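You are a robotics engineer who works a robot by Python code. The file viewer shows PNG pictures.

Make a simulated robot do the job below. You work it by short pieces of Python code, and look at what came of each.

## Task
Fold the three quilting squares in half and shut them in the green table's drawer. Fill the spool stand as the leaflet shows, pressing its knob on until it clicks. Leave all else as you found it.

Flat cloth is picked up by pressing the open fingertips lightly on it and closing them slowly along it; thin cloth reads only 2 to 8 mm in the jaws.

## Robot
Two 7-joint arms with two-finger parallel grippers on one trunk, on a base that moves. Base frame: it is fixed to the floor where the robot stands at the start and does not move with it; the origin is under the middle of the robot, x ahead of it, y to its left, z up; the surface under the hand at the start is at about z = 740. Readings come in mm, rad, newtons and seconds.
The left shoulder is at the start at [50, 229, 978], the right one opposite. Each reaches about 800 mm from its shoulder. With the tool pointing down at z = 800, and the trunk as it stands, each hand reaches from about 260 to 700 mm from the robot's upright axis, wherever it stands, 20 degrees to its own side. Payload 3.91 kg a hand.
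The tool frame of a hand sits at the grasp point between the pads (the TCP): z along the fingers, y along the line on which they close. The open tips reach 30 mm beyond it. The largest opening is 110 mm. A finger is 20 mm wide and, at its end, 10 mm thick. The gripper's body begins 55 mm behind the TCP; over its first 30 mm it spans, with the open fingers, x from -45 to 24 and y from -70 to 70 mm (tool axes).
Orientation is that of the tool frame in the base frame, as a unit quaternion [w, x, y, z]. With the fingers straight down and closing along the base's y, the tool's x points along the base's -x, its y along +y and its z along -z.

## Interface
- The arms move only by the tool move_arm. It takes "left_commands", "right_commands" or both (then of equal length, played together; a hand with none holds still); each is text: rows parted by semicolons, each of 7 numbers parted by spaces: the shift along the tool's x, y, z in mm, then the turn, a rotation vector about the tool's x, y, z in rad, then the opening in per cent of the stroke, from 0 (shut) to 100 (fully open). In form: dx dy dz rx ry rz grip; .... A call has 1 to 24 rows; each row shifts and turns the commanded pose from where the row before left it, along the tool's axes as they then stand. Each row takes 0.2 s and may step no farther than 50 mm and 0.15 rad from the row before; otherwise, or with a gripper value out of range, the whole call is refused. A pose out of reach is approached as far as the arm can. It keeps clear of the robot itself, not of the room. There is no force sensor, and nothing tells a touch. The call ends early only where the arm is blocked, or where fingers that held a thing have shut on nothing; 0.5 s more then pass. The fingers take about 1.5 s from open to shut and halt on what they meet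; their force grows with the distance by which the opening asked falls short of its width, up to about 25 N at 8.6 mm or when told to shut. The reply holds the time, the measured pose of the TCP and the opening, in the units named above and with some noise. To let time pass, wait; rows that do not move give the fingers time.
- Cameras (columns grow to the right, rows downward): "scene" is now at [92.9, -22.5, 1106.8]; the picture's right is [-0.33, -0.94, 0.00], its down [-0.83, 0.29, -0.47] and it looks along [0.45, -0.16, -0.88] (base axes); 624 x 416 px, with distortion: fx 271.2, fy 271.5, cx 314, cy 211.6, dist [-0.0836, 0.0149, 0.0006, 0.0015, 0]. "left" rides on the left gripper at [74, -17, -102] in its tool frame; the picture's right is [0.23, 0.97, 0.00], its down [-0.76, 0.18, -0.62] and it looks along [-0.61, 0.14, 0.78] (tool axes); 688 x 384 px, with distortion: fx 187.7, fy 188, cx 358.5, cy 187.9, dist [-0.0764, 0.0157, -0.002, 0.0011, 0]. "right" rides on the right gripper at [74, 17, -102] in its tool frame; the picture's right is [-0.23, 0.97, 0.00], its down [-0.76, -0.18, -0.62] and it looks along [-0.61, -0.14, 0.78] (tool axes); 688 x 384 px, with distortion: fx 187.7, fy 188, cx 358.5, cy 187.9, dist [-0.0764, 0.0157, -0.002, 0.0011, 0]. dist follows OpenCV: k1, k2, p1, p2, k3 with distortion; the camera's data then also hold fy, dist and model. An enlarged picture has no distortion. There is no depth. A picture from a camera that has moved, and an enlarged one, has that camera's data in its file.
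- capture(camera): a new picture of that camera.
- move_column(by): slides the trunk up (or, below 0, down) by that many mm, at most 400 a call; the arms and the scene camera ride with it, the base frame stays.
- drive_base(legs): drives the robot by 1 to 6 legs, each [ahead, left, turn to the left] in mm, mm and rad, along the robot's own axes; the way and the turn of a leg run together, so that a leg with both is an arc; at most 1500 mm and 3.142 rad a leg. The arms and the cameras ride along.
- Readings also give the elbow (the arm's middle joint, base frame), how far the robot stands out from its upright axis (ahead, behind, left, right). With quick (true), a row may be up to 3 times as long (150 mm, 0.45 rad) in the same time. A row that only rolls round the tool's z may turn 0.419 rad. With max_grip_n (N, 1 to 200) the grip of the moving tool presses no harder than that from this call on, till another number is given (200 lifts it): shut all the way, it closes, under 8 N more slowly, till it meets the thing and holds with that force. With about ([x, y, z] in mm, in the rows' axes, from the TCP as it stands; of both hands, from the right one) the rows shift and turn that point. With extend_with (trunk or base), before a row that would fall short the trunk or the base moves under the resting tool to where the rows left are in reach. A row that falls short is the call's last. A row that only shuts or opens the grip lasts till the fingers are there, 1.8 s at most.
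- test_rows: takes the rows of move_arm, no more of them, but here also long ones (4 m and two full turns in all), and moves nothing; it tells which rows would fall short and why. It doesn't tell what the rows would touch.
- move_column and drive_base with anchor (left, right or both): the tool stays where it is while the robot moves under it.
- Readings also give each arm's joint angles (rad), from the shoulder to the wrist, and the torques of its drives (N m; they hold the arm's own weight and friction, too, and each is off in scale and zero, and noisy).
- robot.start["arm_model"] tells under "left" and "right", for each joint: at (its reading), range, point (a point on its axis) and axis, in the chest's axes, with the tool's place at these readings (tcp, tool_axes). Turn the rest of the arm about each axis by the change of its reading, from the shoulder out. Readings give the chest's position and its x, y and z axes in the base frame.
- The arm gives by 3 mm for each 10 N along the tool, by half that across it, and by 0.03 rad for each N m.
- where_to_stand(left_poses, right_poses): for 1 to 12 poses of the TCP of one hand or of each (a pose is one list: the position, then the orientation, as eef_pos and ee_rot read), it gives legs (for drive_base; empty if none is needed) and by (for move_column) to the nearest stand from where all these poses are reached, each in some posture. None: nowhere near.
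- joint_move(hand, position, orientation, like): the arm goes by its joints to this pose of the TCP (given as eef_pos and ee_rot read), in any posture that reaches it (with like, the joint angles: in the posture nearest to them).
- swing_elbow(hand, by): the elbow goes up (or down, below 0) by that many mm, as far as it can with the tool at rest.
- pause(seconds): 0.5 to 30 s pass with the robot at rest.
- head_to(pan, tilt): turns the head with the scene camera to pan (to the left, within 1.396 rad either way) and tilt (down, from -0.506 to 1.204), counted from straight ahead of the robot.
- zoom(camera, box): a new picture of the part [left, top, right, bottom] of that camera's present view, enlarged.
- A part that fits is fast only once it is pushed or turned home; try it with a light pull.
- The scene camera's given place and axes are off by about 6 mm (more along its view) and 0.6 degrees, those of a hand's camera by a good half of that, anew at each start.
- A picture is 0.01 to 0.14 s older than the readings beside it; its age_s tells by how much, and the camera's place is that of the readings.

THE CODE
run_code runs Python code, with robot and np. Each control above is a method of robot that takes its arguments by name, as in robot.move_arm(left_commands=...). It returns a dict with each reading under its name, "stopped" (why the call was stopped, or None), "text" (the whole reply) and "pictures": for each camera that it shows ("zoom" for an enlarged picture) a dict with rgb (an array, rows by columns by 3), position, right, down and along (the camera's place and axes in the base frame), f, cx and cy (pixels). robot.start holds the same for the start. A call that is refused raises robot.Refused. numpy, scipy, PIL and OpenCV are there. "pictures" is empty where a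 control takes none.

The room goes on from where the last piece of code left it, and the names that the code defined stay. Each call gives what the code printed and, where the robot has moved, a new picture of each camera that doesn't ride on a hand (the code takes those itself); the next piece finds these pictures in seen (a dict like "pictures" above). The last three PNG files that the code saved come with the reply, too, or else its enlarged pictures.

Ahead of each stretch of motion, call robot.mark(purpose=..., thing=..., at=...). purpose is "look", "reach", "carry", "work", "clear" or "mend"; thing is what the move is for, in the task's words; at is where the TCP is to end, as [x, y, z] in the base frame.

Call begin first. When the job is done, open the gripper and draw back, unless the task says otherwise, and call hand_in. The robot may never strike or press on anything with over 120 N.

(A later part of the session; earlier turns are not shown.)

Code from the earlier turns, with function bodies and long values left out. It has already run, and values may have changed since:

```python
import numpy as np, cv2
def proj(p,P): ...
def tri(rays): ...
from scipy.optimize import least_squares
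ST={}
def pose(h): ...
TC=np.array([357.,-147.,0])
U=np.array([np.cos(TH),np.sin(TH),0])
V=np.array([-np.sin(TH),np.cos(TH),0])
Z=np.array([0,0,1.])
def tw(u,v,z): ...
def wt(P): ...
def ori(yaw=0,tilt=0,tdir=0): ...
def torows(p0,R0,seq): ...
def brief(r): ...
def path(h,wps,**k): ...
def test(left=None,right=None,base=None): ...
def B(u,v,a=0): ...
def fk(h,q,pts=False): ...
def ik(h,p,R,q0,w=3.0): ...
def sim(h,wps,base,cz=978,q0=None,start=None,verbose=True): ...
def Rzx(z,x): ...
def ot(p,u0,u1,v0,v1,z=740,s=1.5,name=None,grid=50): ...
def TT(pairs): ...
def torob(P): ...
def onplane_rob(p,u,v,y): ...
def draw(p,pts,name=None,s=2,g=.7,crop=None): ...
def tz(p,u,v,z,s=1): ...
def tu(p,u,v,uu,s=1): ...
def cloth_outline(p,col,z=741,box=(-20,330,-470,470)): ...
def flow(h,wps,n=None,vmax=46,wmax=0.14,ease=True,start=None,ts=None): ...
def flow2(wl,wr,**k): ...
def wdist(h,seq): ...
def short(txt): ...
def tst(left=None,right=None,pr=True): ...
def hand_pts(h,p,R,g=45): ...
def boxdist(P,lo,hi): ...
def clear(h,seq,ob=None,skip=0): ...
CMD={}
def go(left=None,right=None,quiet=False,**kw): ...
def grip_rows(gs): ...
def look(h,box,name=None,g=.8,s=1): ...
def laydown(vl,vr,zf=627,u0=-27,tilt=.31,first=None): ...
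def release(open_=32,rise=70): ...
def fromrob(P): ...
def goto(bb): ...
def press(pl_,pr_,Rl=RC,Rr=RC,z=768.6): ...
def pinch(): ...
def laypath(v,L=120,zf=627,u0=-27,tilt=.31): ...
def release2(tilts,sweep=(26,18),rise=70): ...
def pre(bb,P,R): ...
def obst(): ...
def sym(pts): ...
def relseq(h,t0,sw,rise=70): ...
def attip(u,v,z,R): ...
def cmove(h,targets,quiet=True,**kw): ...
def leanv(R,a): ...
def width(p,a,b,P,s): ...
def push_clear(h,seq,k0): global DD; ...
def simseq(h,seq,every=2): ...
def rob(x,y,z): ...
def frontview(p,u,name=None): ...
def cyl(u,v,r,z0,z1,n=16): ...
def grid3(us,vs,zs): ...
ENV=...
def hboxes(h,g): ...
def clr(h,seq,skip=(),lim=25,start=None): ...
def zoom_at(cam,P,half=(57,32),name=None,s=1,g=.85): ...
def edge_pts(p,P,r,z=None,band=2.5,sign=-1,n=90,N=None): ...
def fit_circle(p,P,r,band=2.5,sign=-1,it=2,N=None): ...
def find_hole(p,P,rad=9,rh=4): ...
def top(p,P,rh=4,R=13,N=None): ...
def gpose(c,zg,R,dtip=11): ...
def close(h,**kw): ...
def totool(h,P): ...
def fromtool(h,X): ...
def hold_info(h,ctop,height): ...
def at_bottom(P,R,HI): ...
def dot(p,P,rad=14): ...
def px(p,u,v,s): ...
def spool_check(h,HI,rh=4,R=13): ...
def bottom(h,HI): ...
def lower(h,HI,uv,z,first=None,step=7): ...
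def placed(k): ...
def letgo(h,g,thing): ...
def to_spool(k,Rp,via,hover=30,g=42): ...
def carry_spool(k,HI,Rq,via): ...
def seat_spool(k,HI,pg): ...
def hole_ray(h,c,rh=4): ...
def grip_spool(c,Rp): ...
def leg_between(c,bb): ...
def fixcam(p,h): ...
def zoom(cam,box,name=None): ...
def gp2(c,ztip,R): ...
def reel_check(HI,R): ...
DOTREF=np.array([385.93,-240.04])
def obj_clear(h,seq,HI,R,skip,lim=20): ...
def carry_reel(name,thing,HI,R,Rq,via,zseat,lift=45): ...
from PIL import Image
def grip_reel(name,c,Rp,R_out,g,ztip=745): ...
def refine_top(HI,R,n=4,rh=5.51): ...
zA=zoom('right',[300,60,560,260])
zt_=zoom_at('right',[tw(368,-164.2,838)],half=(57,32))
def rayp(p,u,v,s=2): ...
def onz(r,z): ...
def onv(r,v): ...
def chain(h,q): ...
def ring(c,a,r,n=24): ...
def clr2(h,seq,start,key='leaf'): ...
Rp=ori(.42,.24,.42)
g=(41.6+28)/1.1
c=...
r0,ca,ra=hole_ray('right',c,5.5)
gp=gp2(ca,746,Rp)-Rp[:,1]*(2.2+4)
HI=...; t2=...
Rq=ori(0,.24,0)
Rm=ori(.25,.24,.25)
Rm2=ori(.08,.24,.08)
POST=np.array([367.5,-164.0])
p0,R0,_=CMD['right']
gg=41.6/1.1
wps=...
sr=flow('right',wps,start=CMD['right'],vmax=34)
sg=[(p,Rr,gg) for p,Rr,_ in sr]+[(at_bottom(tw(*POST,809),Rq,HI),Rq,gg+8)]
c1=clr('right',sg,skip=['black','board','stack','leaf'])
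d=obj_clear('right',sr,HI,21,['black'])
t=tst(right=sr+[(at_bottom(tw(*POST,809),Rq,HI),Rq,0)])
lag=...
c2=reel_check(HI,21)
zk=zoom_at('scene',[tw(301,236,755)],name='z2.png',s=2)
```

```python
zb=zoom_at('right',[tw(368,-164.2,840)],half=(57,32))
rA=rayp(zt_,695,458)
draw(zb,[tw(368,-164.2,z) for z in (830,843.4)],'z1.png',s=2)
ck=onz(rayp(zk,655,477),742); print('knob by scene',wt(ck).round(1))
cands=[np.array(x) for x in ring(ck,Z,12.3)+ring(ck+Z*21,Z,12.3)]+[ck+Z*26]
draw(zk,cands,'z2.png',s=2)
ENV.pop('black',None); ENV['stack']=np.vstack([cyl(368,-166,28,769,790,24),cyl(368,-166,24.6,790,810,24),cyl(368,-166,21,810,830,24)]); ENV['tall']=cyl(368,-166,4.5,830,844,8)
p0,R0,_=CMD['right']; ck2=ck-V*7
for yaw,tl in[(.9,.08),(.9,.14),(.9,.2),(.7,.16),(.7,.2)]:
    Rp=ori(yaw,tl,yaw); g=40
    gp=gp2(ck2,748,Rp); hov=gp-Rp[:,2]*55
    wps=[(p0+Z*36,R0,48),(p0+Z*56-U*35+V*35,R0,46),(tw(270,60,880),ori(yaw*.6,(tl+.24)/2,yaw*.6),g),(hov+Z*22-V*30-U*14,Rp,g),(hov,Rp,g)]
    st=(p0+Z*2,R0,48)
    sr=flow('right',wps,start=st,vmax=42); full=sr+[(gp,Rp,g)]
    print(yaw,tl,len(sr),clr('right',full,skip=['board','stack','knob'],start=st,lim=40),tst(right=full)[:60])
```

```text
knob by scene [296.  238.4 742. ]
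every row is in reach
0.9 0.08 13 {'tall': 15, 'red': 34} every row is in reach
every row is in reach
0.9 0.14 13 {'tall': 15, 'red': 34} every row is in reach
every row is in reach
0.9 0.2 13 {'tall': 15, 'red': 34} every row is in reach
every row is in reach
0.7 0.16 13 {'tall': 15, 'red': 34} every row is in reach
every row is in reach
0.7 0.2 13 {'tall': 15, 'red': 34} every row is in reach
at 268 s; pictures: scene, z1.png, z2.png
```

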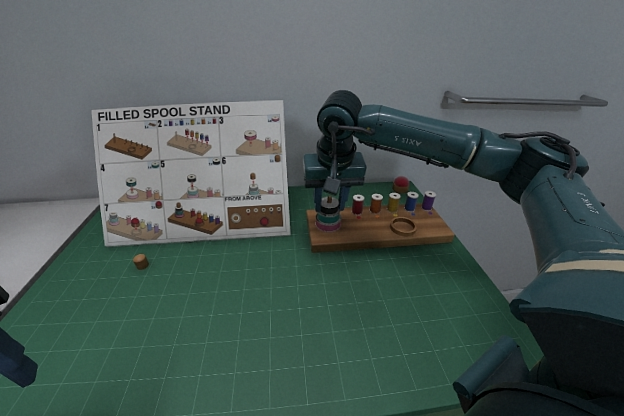

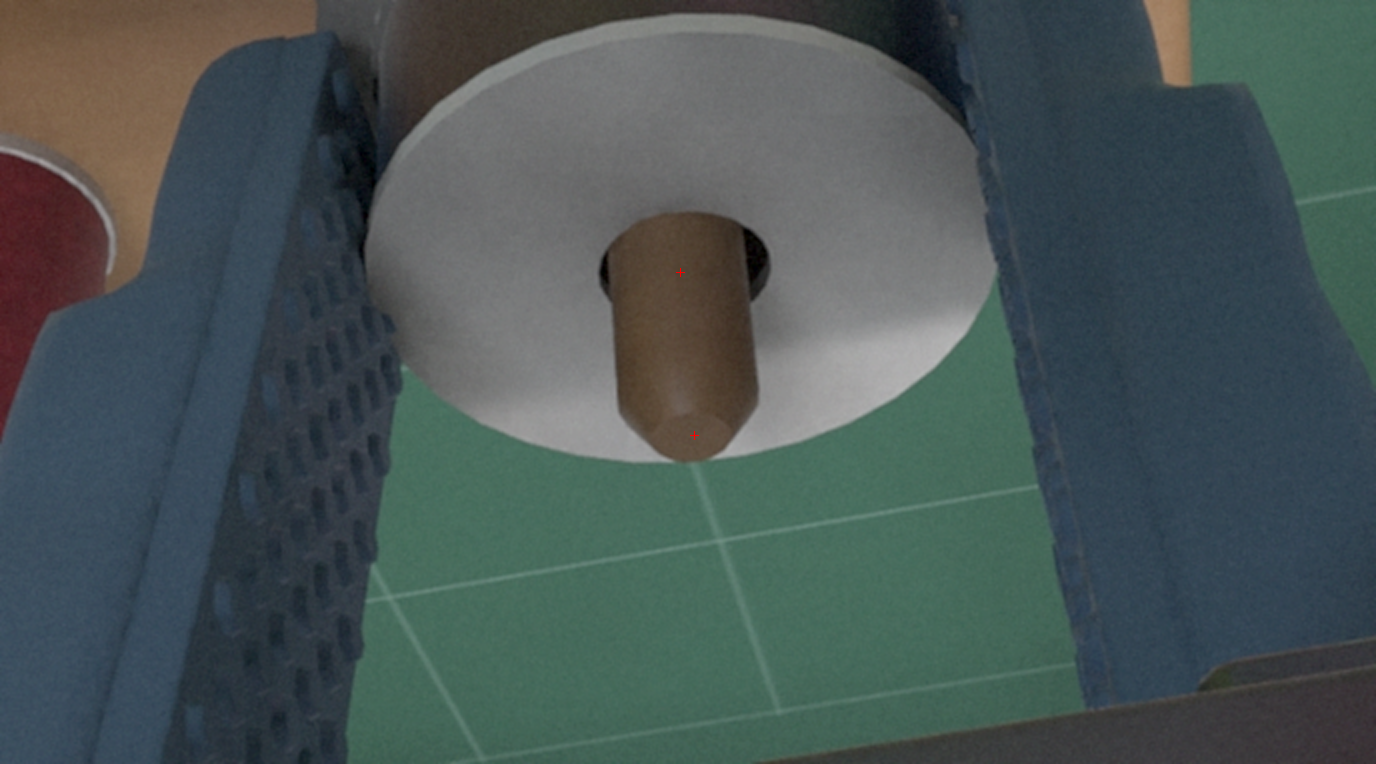

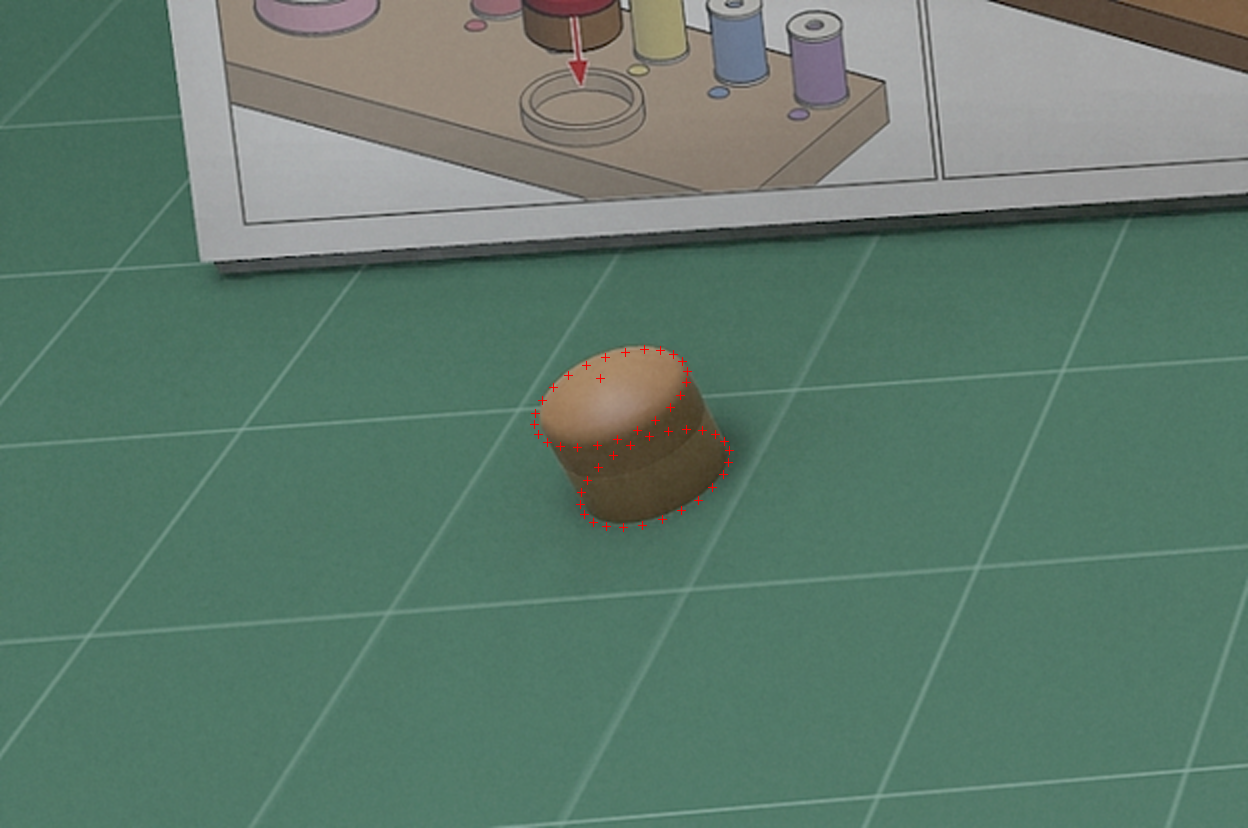

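```python
TIP=onz(rayp(zb,691,437),843.5); print('tip',wt(TIP).round(2))
letgo('right',48,'black reel')
p0,R0,_=CMD['right']; ck2=tw(298,231,742)
yaw,tl=.8,.12; Rp=ori(yaw,tl,yaw); g=40
gp=gp2(ck2,748,Rp); hov=gp-Rp[:,2]*52
robot.mark(purpose="reach",thing="knob",at=gp.tolist())
wps=[(p0+Z*38,R0,48),(p0+Z*58-U*35+V*35,R0,46),(tw(270,60,880),ori(yaw*.6,(tl+.24)/2,yaw*.6),g),(hov+Z*22-V*30-U*14,Rp,g),(hov,Rp,g)]
sr=flow('right',wps,start=CMD['right'],vmax=42); full=sr+[(gp,Rp,g)]
print(clr('right',full,skip=['board','stack','knob'],start=CMD['right'],lim=40),clr2('right',full,CMD['right'])); t=tst(right=full)
if t.startswith('every'):
    cmove('right',sr); print(np.round(ST['right_joint angles'],2))
    zk0=zoom_at('right',[ck2+Z*12],name='z2.png',s=2)
    zoom_at('scene',[tw(367,-160,815)],name='z1.png',s=2)
```

```text
tip [ 367.99 -164.36  843.5 ]
{'tall': 17, 'red': 34} {'body': 47, 'cam': 157, 'fing': 42, 'ring': 111, 'wrist': 134}
every row is in reach
[ 1.61 -0.18 -1.46  0.59 -1.69  1.55 -2.72]
at 272 s; pictures: scene, z2.png, z1.png
```

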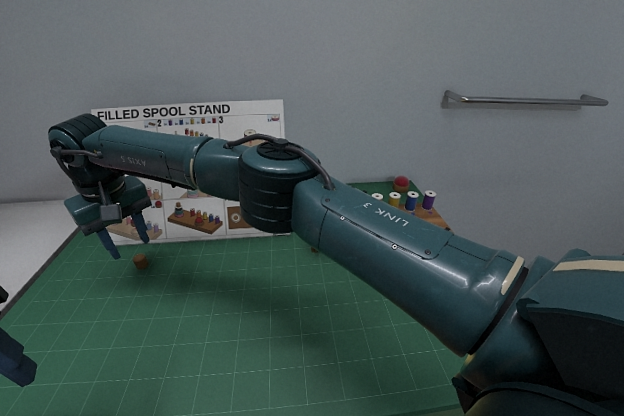

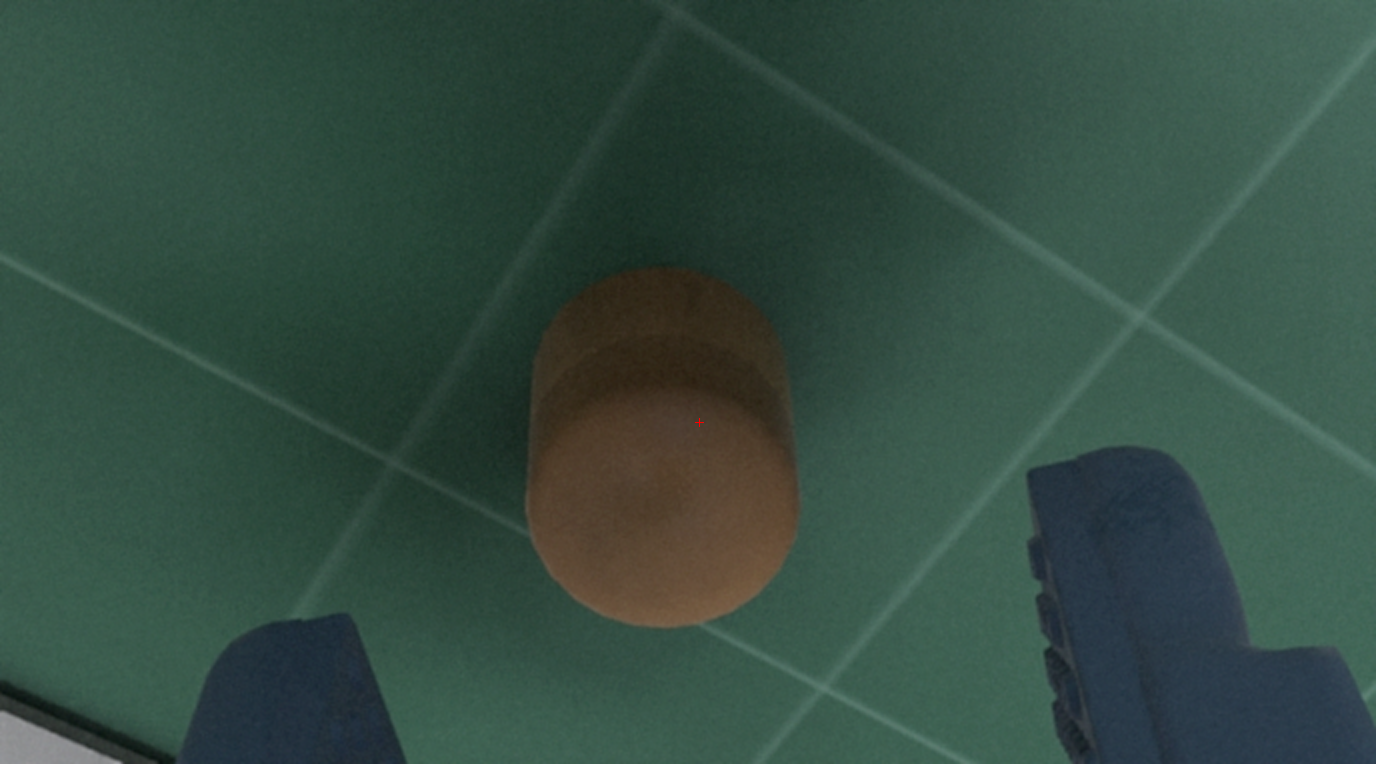

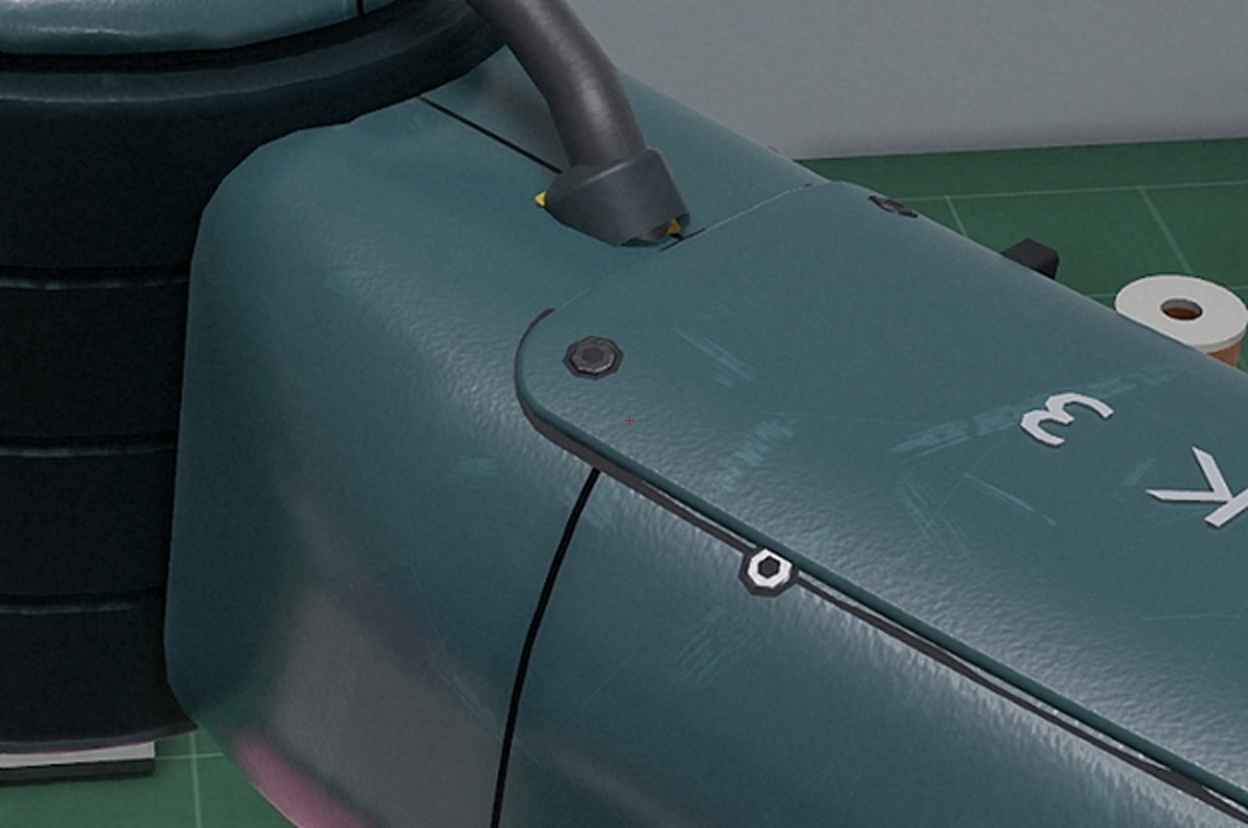

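```python
def brown_contour(p,seed):
    im=cv2.GaussianBlur(p['rgb'].astype(np.float32),(0,0),1.0)
    ch=(im[...,0]-im[...,1])/(im.sum(2)+12)
    q=proj(p,[seed])[0]; i,j=int(q[1]),int(q[0])
    up=cv2.resize(ch,None,fx=4,fy=4,interpolation=cv2.INTER_CUBIC)
    m=(up>-0.02).astype(np.uint8); n,lab=cv2.connectedComponents(m); m=(lab==lab[i*4,j*4]).astype(np.uint8)
    cs,_=cv2.findContours(m,cv2.RETR_EXTERNAL,cv2.CHAIN_APPROX_NONE); c=max(cs,key=len)[::6,0].astype(float)
    return (c+.5)/4-.5
def hull_d(p,pts3,Q):
    uv=proj(p,pts3); hl=cv2.convexHull(uv.astype(np.float32),returnPoints=False)[:,0]; Hh=uv[hl]
    E=np.roll(Hh,-1,0)-Hh; Nn=np.c_[E[:,1],-E[:,0]]; Nn/=np.linalg.norm(Nn,axis=1)[:,None]+1e-12
    if (Nn[0]@(Hh.mean(0)-Hh[0]))>0: Nn=-Nn
    return ((Q[:,None,:]-Hh[None])*Nn[None]).sum(2).max(1)
def knob_pts(c,N,R,h): return ring(c,N,R,64)+ring(c+N*h,N,R,64)
Q0=brown_contour(zk0,ck2+Z*12-Rp[:,1]*3)
s=least_squares(lambda x:hull_d(zk0,knob_pts(tw(x[0],x[1],742),Z,x[2],x[3]),Q0),[300,229,12,21],loss='cauchy',f_scale=.5,diff_step=1e-4)
print(s.x.round(2),np.median(np.abs(s.fun)))
ck=tw(s.x[0],s.x[1],742); KR,KH=s.x[2:]
draw(zk0,ring(ck,Z,KR)+ring(ck+Z*KH,Z,KR),'z2.png',s=2);
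```

```text
[302.57 229.93  11.68  21.36] 0.21483142837451996
at 272 s; pictures: z2.png
```

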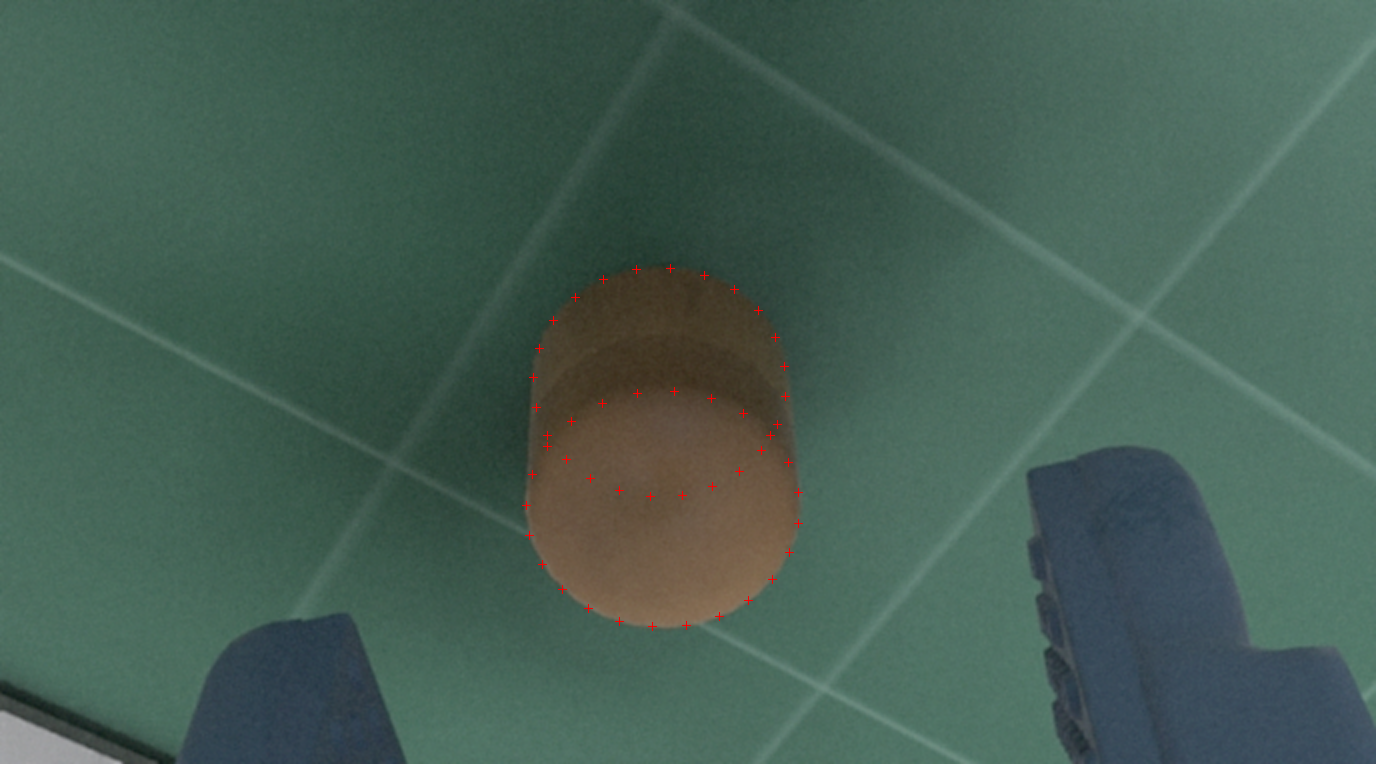

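```python
gp=gp2(ck,747,Rp)-Rp[:,1]*2.2
sr=flow('right',[(gp,Rp,g)],vmax=16,start=CMD['right']); t=tst(right=sr)
cmove('right',sr); print('lag',(pose('right')[0]-CMD['right'][0]).round(1))
zk1=zoom_at('right',[ck+Z*12]); Q1=brown_contour(zk1,ck+Z*12)
s=least_squares(lambda x:np.r_[hull_d(zk0,knob_pts(tw(*x[:3]),Z,x[3],x[4]),Q0),hull_d(zk1,knob_pts(tw(*x[:3]),Z,x[3],x[4]),Q1)],[*wt(ck),KR,KH],loss='cauchy',f_scale=.5,diff_step=1e-5)
print(s.x.round(2),np.median(np.abs(s.fun)))
ck=tw(*s.x[:3]); KR,KH=s.x[3:]; print('in tool',totool('right',ck).round(2))
draw(zk1,ring(ck,Z,KR)+ring(ck+Z*KH,Z,KR),'z2.png',s=2)
if abs(totool('right',ck+Z*12)[0])<3.5:
    r=close('right')
    zk2=zoom_at('right',[ck+Z*12]); draw(zk2,ring(ck,Z,KR)+ring(ck+Z*KH,Z,KR),'z3.png',s=2)
    zoom_at('scene',[ck+Z*20],name='z1.png',s=2)
```

```text
every row is in reach
lag [0.1 0.2 0. ]
[304.85 231.35 737.21  11.98  22.04] 1.049237020415449
in tool [-0.11  1.44 39.9 ]
opening 22.6
at 274 s; pictures: scene, z2.png, z3.png, z1.png
```

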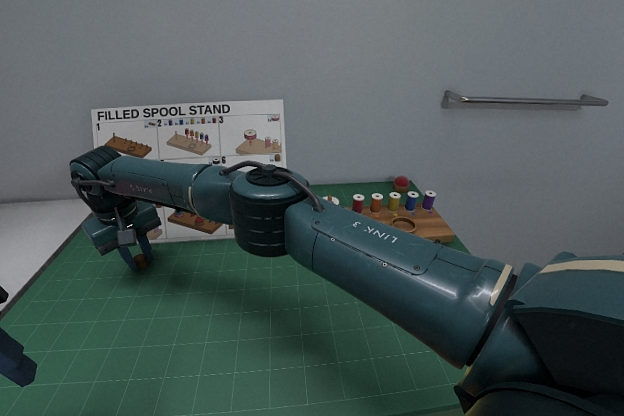

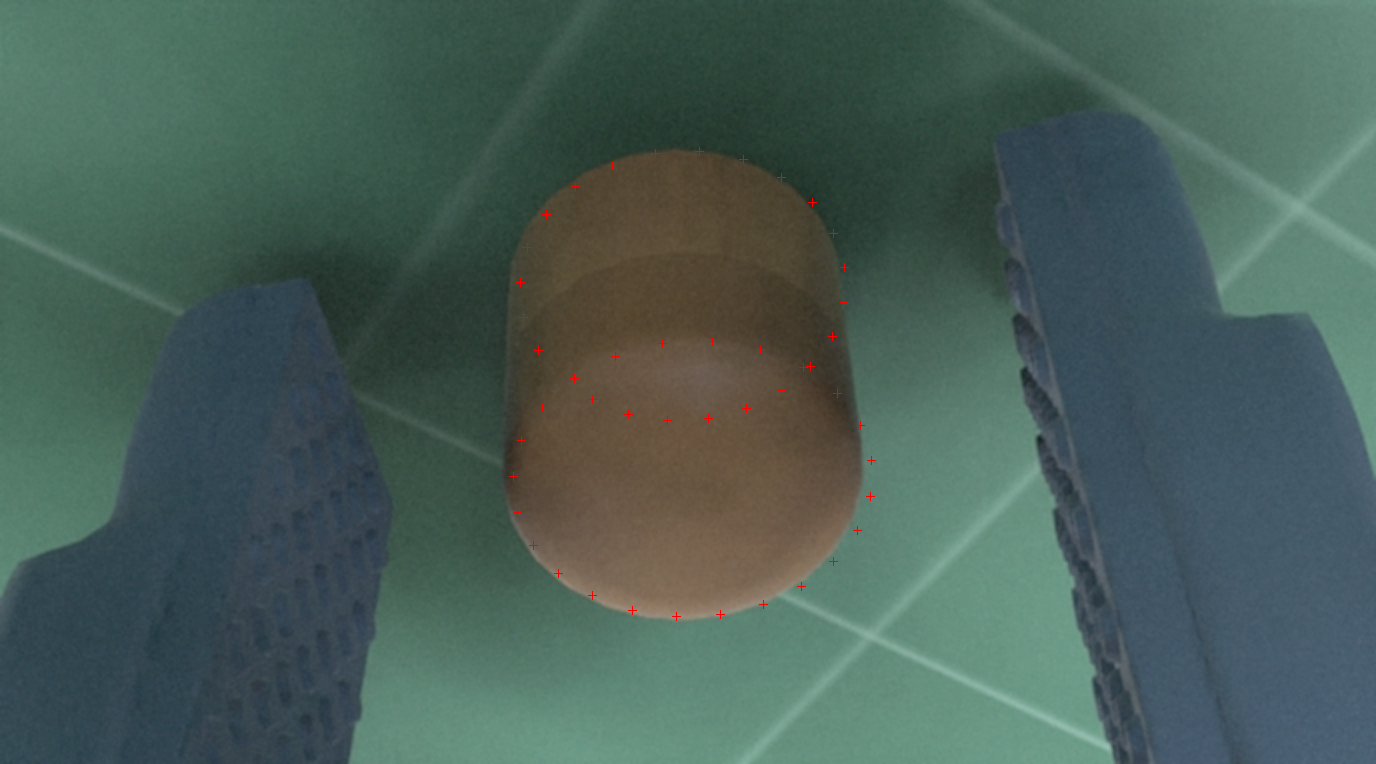

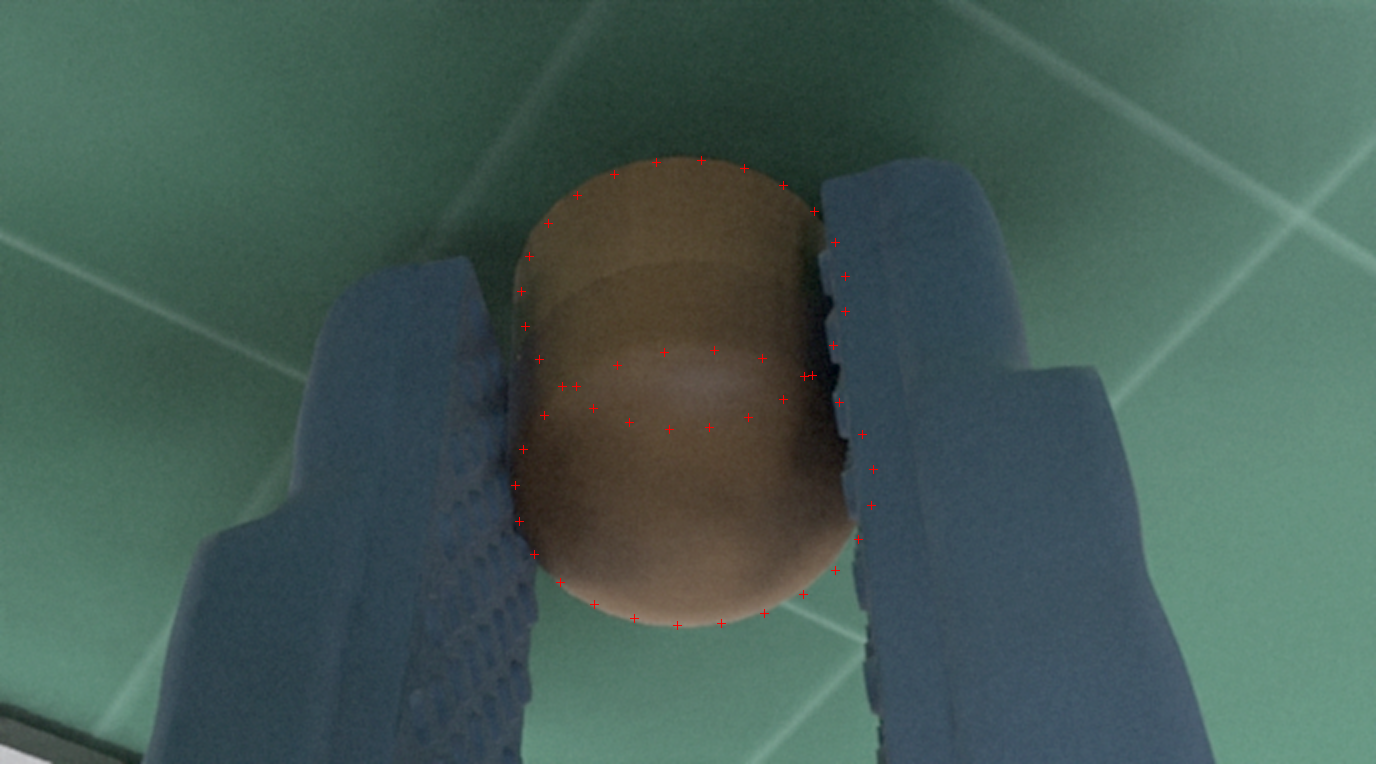

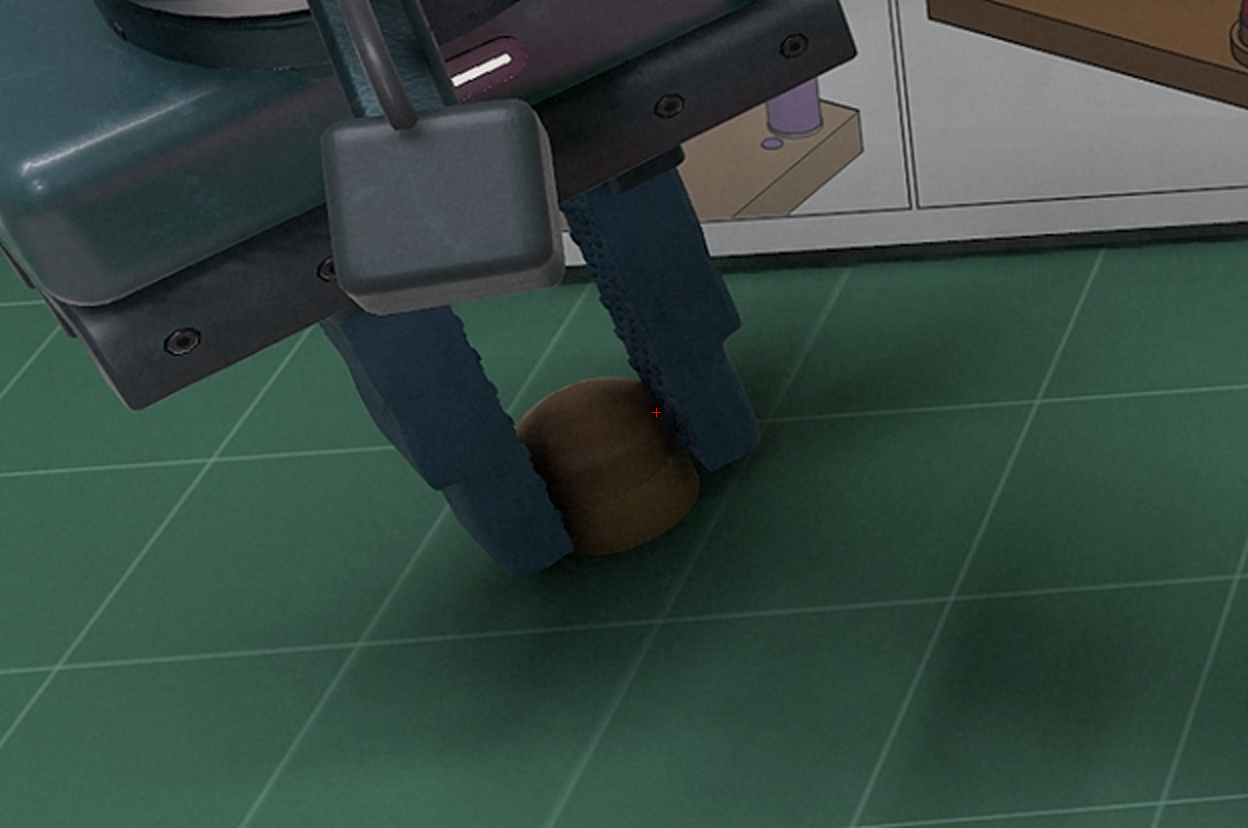

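```python
zw=zoom('right',[300,20,560,200])
def grid_pos(p,u0,u1,v0,v1,z,s=4):
    im=ot(p,u0,u1,v0,v1,z=z,s=s,grid=0).astype(np.float32); return im
im=grid_pos(zw,190,370,130,330,742)
Image.fromarray((255*(im/255)**.7).astype(np.uint8)).save('z1.png'); print(im.shape)
```

```text
(720, 800, 3)
at 274 s; pictures: z1.png
```

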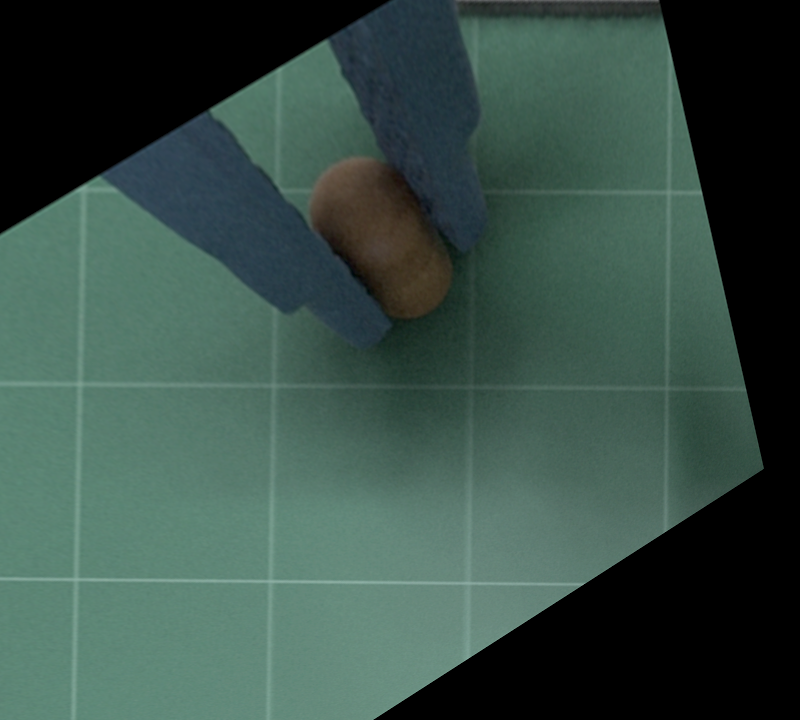

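```python
def grid_x(p,ulist,vlist,z=742,half=9,s=8):
    out=[]
    for iu,u in ulist:
        for iv,v in vlist:
            q=proj(p,[tw(u+a,v+b,z) for a in(-half,half) for b in(-half,half)]); H,W=p['rgb'].shape[:2]
            if q.min()<0 or q[:,0].max()>W-1 or q[:,1].max()>H-1: continue
            im=ot(p,u-half,u+half,v-half,v+half,z=z,s=s,grid=0).astype(np.float32)
            gr=((im[...,1]>im[...,0]*1.08)&(im[...,1]>im[...,2]*1.02)).mean()
            if gr<.97: continue
            L=np.log(im.sum(2)+10); L=cv2.GaussianBlur(L,(0,0),3)-cv2.GaussianBlur(L,(0,0),12)
            a=np.median(L,1); b=np.median(L,0); i=a[8:-8].argmax()+8; j=b[8:-8].argmax()+8
            if min(a[i],b[j])<.01: continue
            f=lambda y,k:k+.5*(y[k-1]-y[k+1])/(y[k-1]-2*y[k]+y[k+1])
            out.append((iu,iv,u+half-(f(a,i)+.5)/s,v+half-(f(b,j)+.5)/s))
    return np.array(out)
UL=[(i,322.5+49*i) for i in range(-4,6)]; VL=[(j,211.5+49*j) for j in range(-14,4)]
for nm,p in[('zw',zw),('zk0',zk0),('zk1',zk1),('zA',zA)]:
    VLx=VL if nm!='zA' else [(j,-84+49*j) for j in range(-6,6)]
    G=grid_x(p,UL,VLx)
    print(nm,'cam z %.1f'%p['position'][2],len(G)); print(G.round(2).tolist())
```

```text
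zw cam z 872.8 10
[[-3.0, 2.0, 176.02, 311.95], [-2.0, 0.0, 224.14, 212.9], [-2.0, 1.0, 224.6, 262.32], [-2.0, 2.0, 225.09, 310.98], [-2.0, 3.0, 225.55, 359.31], [-1.0, -1.0, 272.86, 163.25], [-1.0, 0.0, 273.21, 212.29], [-1.0, 1.0, 273.52, 261.53], [-1.0, 2.0, 273.92, 309.96], [-1.0, 3.0, 274.27, 358.12]]
zk0 cam z 925.4 2
[[-1.0, 1.0, 273.57, 263.2], [0.0, 0.0, 322.61, 212.81]]
zk1 cam z 872.7 0
[]
zA cam z 912.9 1
[[4.0, -3.0, 522.5, -236.61]]
at 274 s; pictures: none, as the robot has not moved
```

```python
s=least_squares(lambda x:hull_d(zk1,knob_pts(tw(x[0],x[1],739.8),Z,x[2],x[3]),Q1),[304,231,11.8,21.6],loss='cauchy',f_scale=.5,diff_step=1e-5)
print('open',s.x.round(2),np.median(np.abs(s.fun))); KR,KH=s.x[2:]
Q2=brown_contour(zk2,ck+Z*12); m=(Q2[:,1]<108)|(Q2[:,1]>285)|((Q2[:,0]<280)&(Q2[:,1]<150))
s=least_squares(lambda x:hull_d(zk2,knob_pts(tw(x[0],x[1],739.8),Z,KR,x[2]),Q2[m]),[304,231,21.6],loss='cauchy',f_scale=.5,diff_step=1e-5)
print('shut',s.x.round(2),np.median(np.abs(s.fun)))
ck=tw(s.x[0],s.x[1],739.8); HI=hold_info('right',ck+Z*KH,KH); print('bottom in tool',totool('right',ck).round(2),HI)
Rq=ori(0,.12,0); p0,R0,_=CMD['right']; gg=22
Ra=ori(.72,.12,.72); Rb=ori(.4,.12,.4); Rc=ori(.08,.12,.08)
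wps=[(p0+Z*40-V*14-U*6,ori(.78,.12,.78),0),(at_bottom(tw(285,120,828),ori(.58,.12,.58),HI),ori(.58,.12,.58),0),(at_bottom(tw(305,-50,870),ori(.22,.12,.22),HI),ori(.22,.12,.22),0),(at_bottom(tw(352,-145,874),ori(.03,.12,.03),HI),ori(.03,.12,.03),0),(at_bottom(tw(368,-164,866),Rq,HI),Rq,0)]
sr=flow('right',wps,start=CMD['right'],vmax=42)
sg=[(p,Rr,gg) for p,Rr,_ in sr]
c1=clr('right',sg,skip=['knob','board','leaf']); c2=clr2('right',sg,(p0,R0,gg)); d=obj_clear('right',sr,HI,12,['knob']); print(len(sr),c1,c2,d)
t=tst(right=sr+[(at_bottom(tw(368,-164,820),Rq,HI),Rq,0)])
if t.startswith('every') and min(list(c1.values())+list(c2.values())+list(d.values()))>8:
    robot.mark(purpose="carry",thing="knob onto the tall post",at=at_bottom(tw(368,-164,840),Rq,HI).tolist())
    cmove('right',sr); print('bottom',bottom('right',HI).round(2),ST['right_opening'])
    N=pose('right')[1]@HI['ax']; kb=fromtool('right',HI['top']-HI['ax']*HI['H'])
    zh=zoom_at('right',[kb,TIP]); draw(zh,ring(kb,N,KR)+ring(kb+N*KH,N,KR)+[TIP,TIP-Z*13.5]+ring(TIP-Z*13.5,Z,20.6),'z2.png',s=2)
    zsc=zoom_at('scene',[tw(367,-158,845)],half=(39,26),name='z1.png',s=2)
```

```text
open [303.39 229.52  11.52  22.36] 0.4321243825457476
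shut [303.17 229.56  22.46] 0.387368103793893
bottom in tool [ 2.14  1.65 37.22] {'top': array([-0.59087107,  1.65220534, 15.025398  ]), 'ax': array([-0.12235275,  0.00009407, -0.99248667]), 'H': np.float64(22.35994283988998)}
12 {} {'body': 44, 'cam': 155, 'fing': 45, 'ring': 109, 'wrist': 132} {}
every row is in reach
bottom [ 368.36 -163.69  865.4 ] 22.6
at 277 s; pictures: scene, z2.png, z1.png
```

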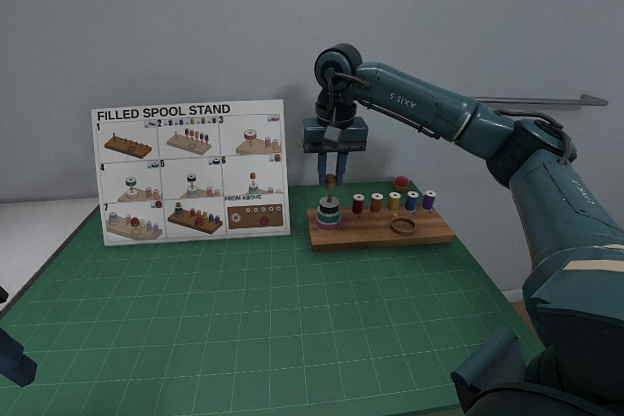

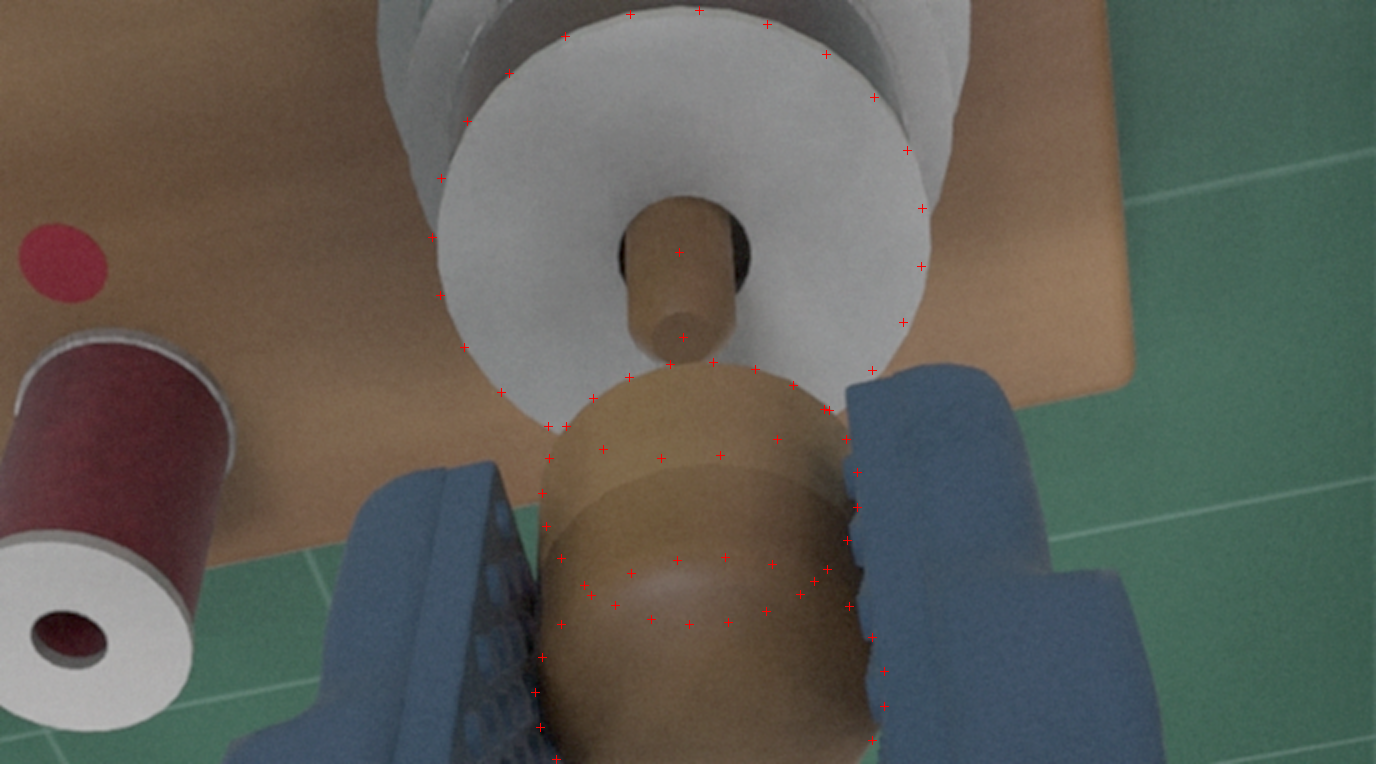

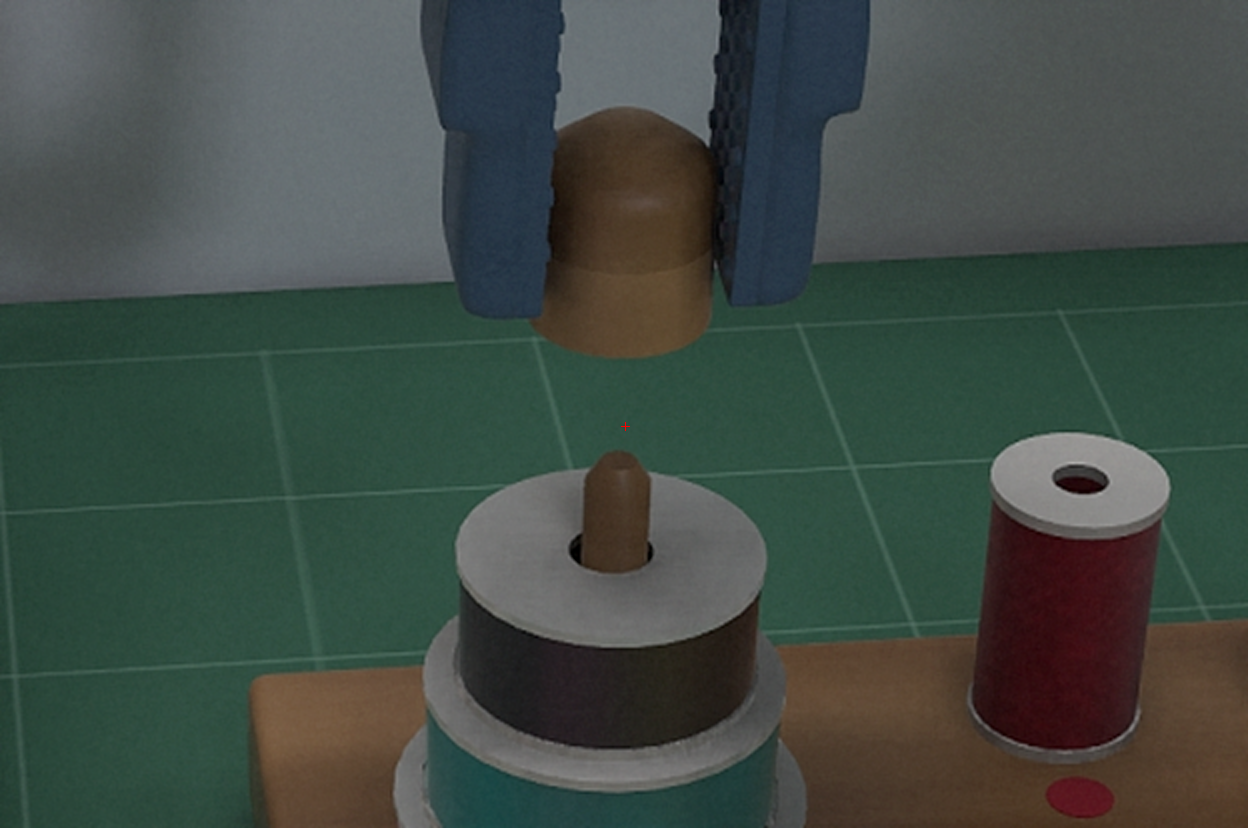

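```python
o,d=rayp(zsc,618,461); sh=o+d*((TIP-o)@d)-TIP; print('scene shift',wt(TC+sh).round(2))
Qs=brown_contour(zsc,kb+sh+Z*3); 
m=(Qs[:,1]>158)
s=least_squares(lambda x:hull_d(zsc,knob_pts(kb+sh+V*x[0]+Z*x[1],N,x[2],KH),Qs[m]),[.1,.1,11.7],loss='cauchy',f_scale=.5,diff_step=1e-2)
print('dv,dz,R',s.x.round(2),np.median(np.abs(s.fun)))
draw(zsc,ring(kb+sh,N,KR)+ring(kb+sh+N*KH,N,KR)+[TIP+sh,TIP+sh-Z*13.5]+ring(TIP+sh-Z*13.5,Z,20.6),'z1.png',s=2);
```

```text
scene shift [-1.17  7.09 -3.73]
dv,dz,R [-0.04  0.84 11.84] 0.09811034096515059
at 277 s; pictures: z1.png
```

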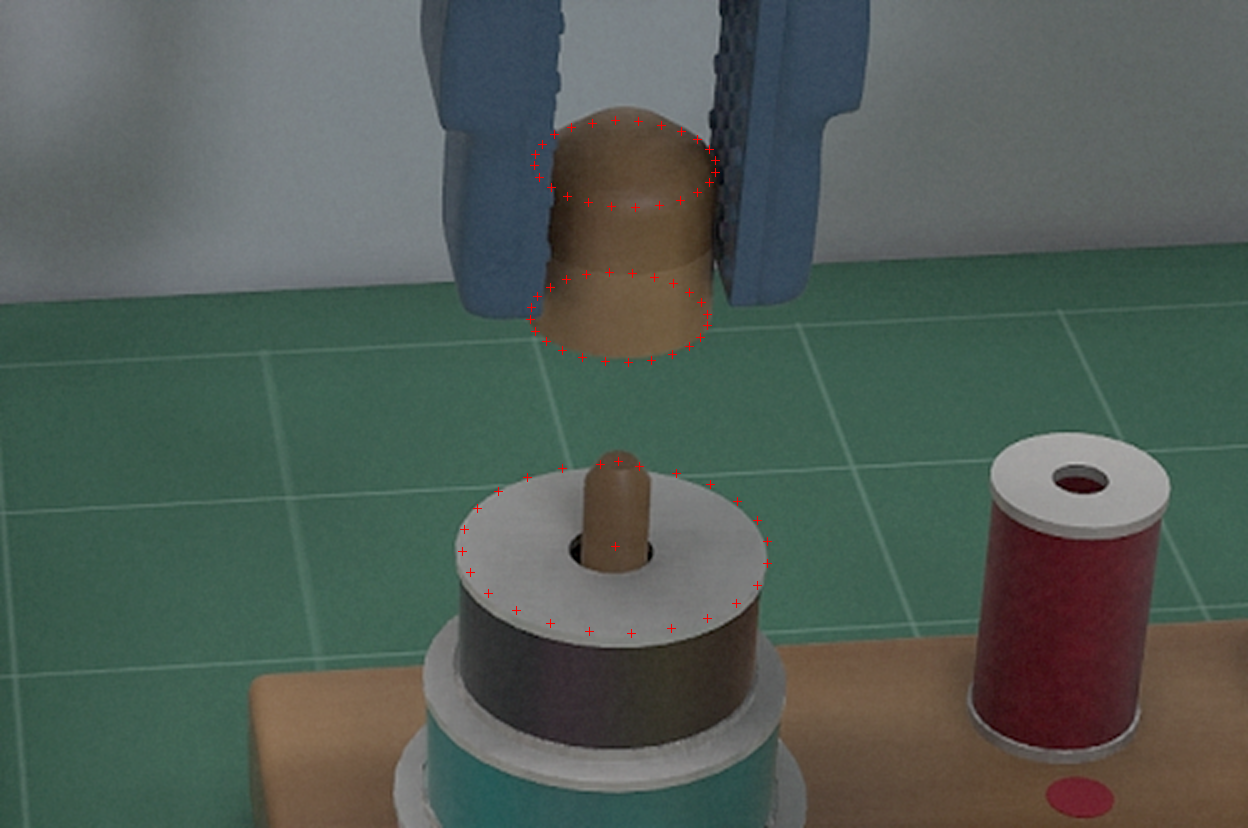

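```python
def knob_state(tag=''):
    N=pose('right')[1]@HI['ax']; kb=fromtool('right',HI['top']-HI['ax']*HI['H'])
    zh=zoom_at('right',[kb+Z*6]); draw(zh,ring(kb,N,KR)+ring(kb+N*KH,N,KR),'z2.png',s=2)
    zs=zoom('scene',BOXK); draw(zs,ring(kb+sh,N,KR)+ring(kb+sh+N*KH,N,KR),'z1.png',s=2)
    print(tag,'bottom',wt(kb).round(2),'lag',wt(TC+pose('right')[0]-CMD['right'][0]).round(2),'open',ST['right_opening'],'torq',np.round(ST['right_joint torques'],1))
    return zh,zs
pq=proj(robot.capture(camera='scene')['pictures']['scene'],[tw(367,-158,822)])[0]; BOXK=[int(pq[0])-51,int(pq[1])-34,int(pq[0])+51,int(pq[1])+34]
print(np.round(ST['right_joint torques'],1))
lag=lower('right',HI,(368.4,-164.3),837,step=6)
k0=knob_state()
```

```text
[ 7.7 -1.5  4.6 -0.6 -0.2 -0.1  0.1]
bottom [ 368.5 -165.   837. ] lag [ 0.5 -0.4 -0.6]
 bottom [ 368.52 -164.99  837.  ] lag [ 0.47 -0.43 -0.61] open 22.6 torq [ 7.5  0.1  4.8 -0.1 -0.1 -0.2  0. ]
at 278 s; pictures: scene, z2.png, z1.png
```

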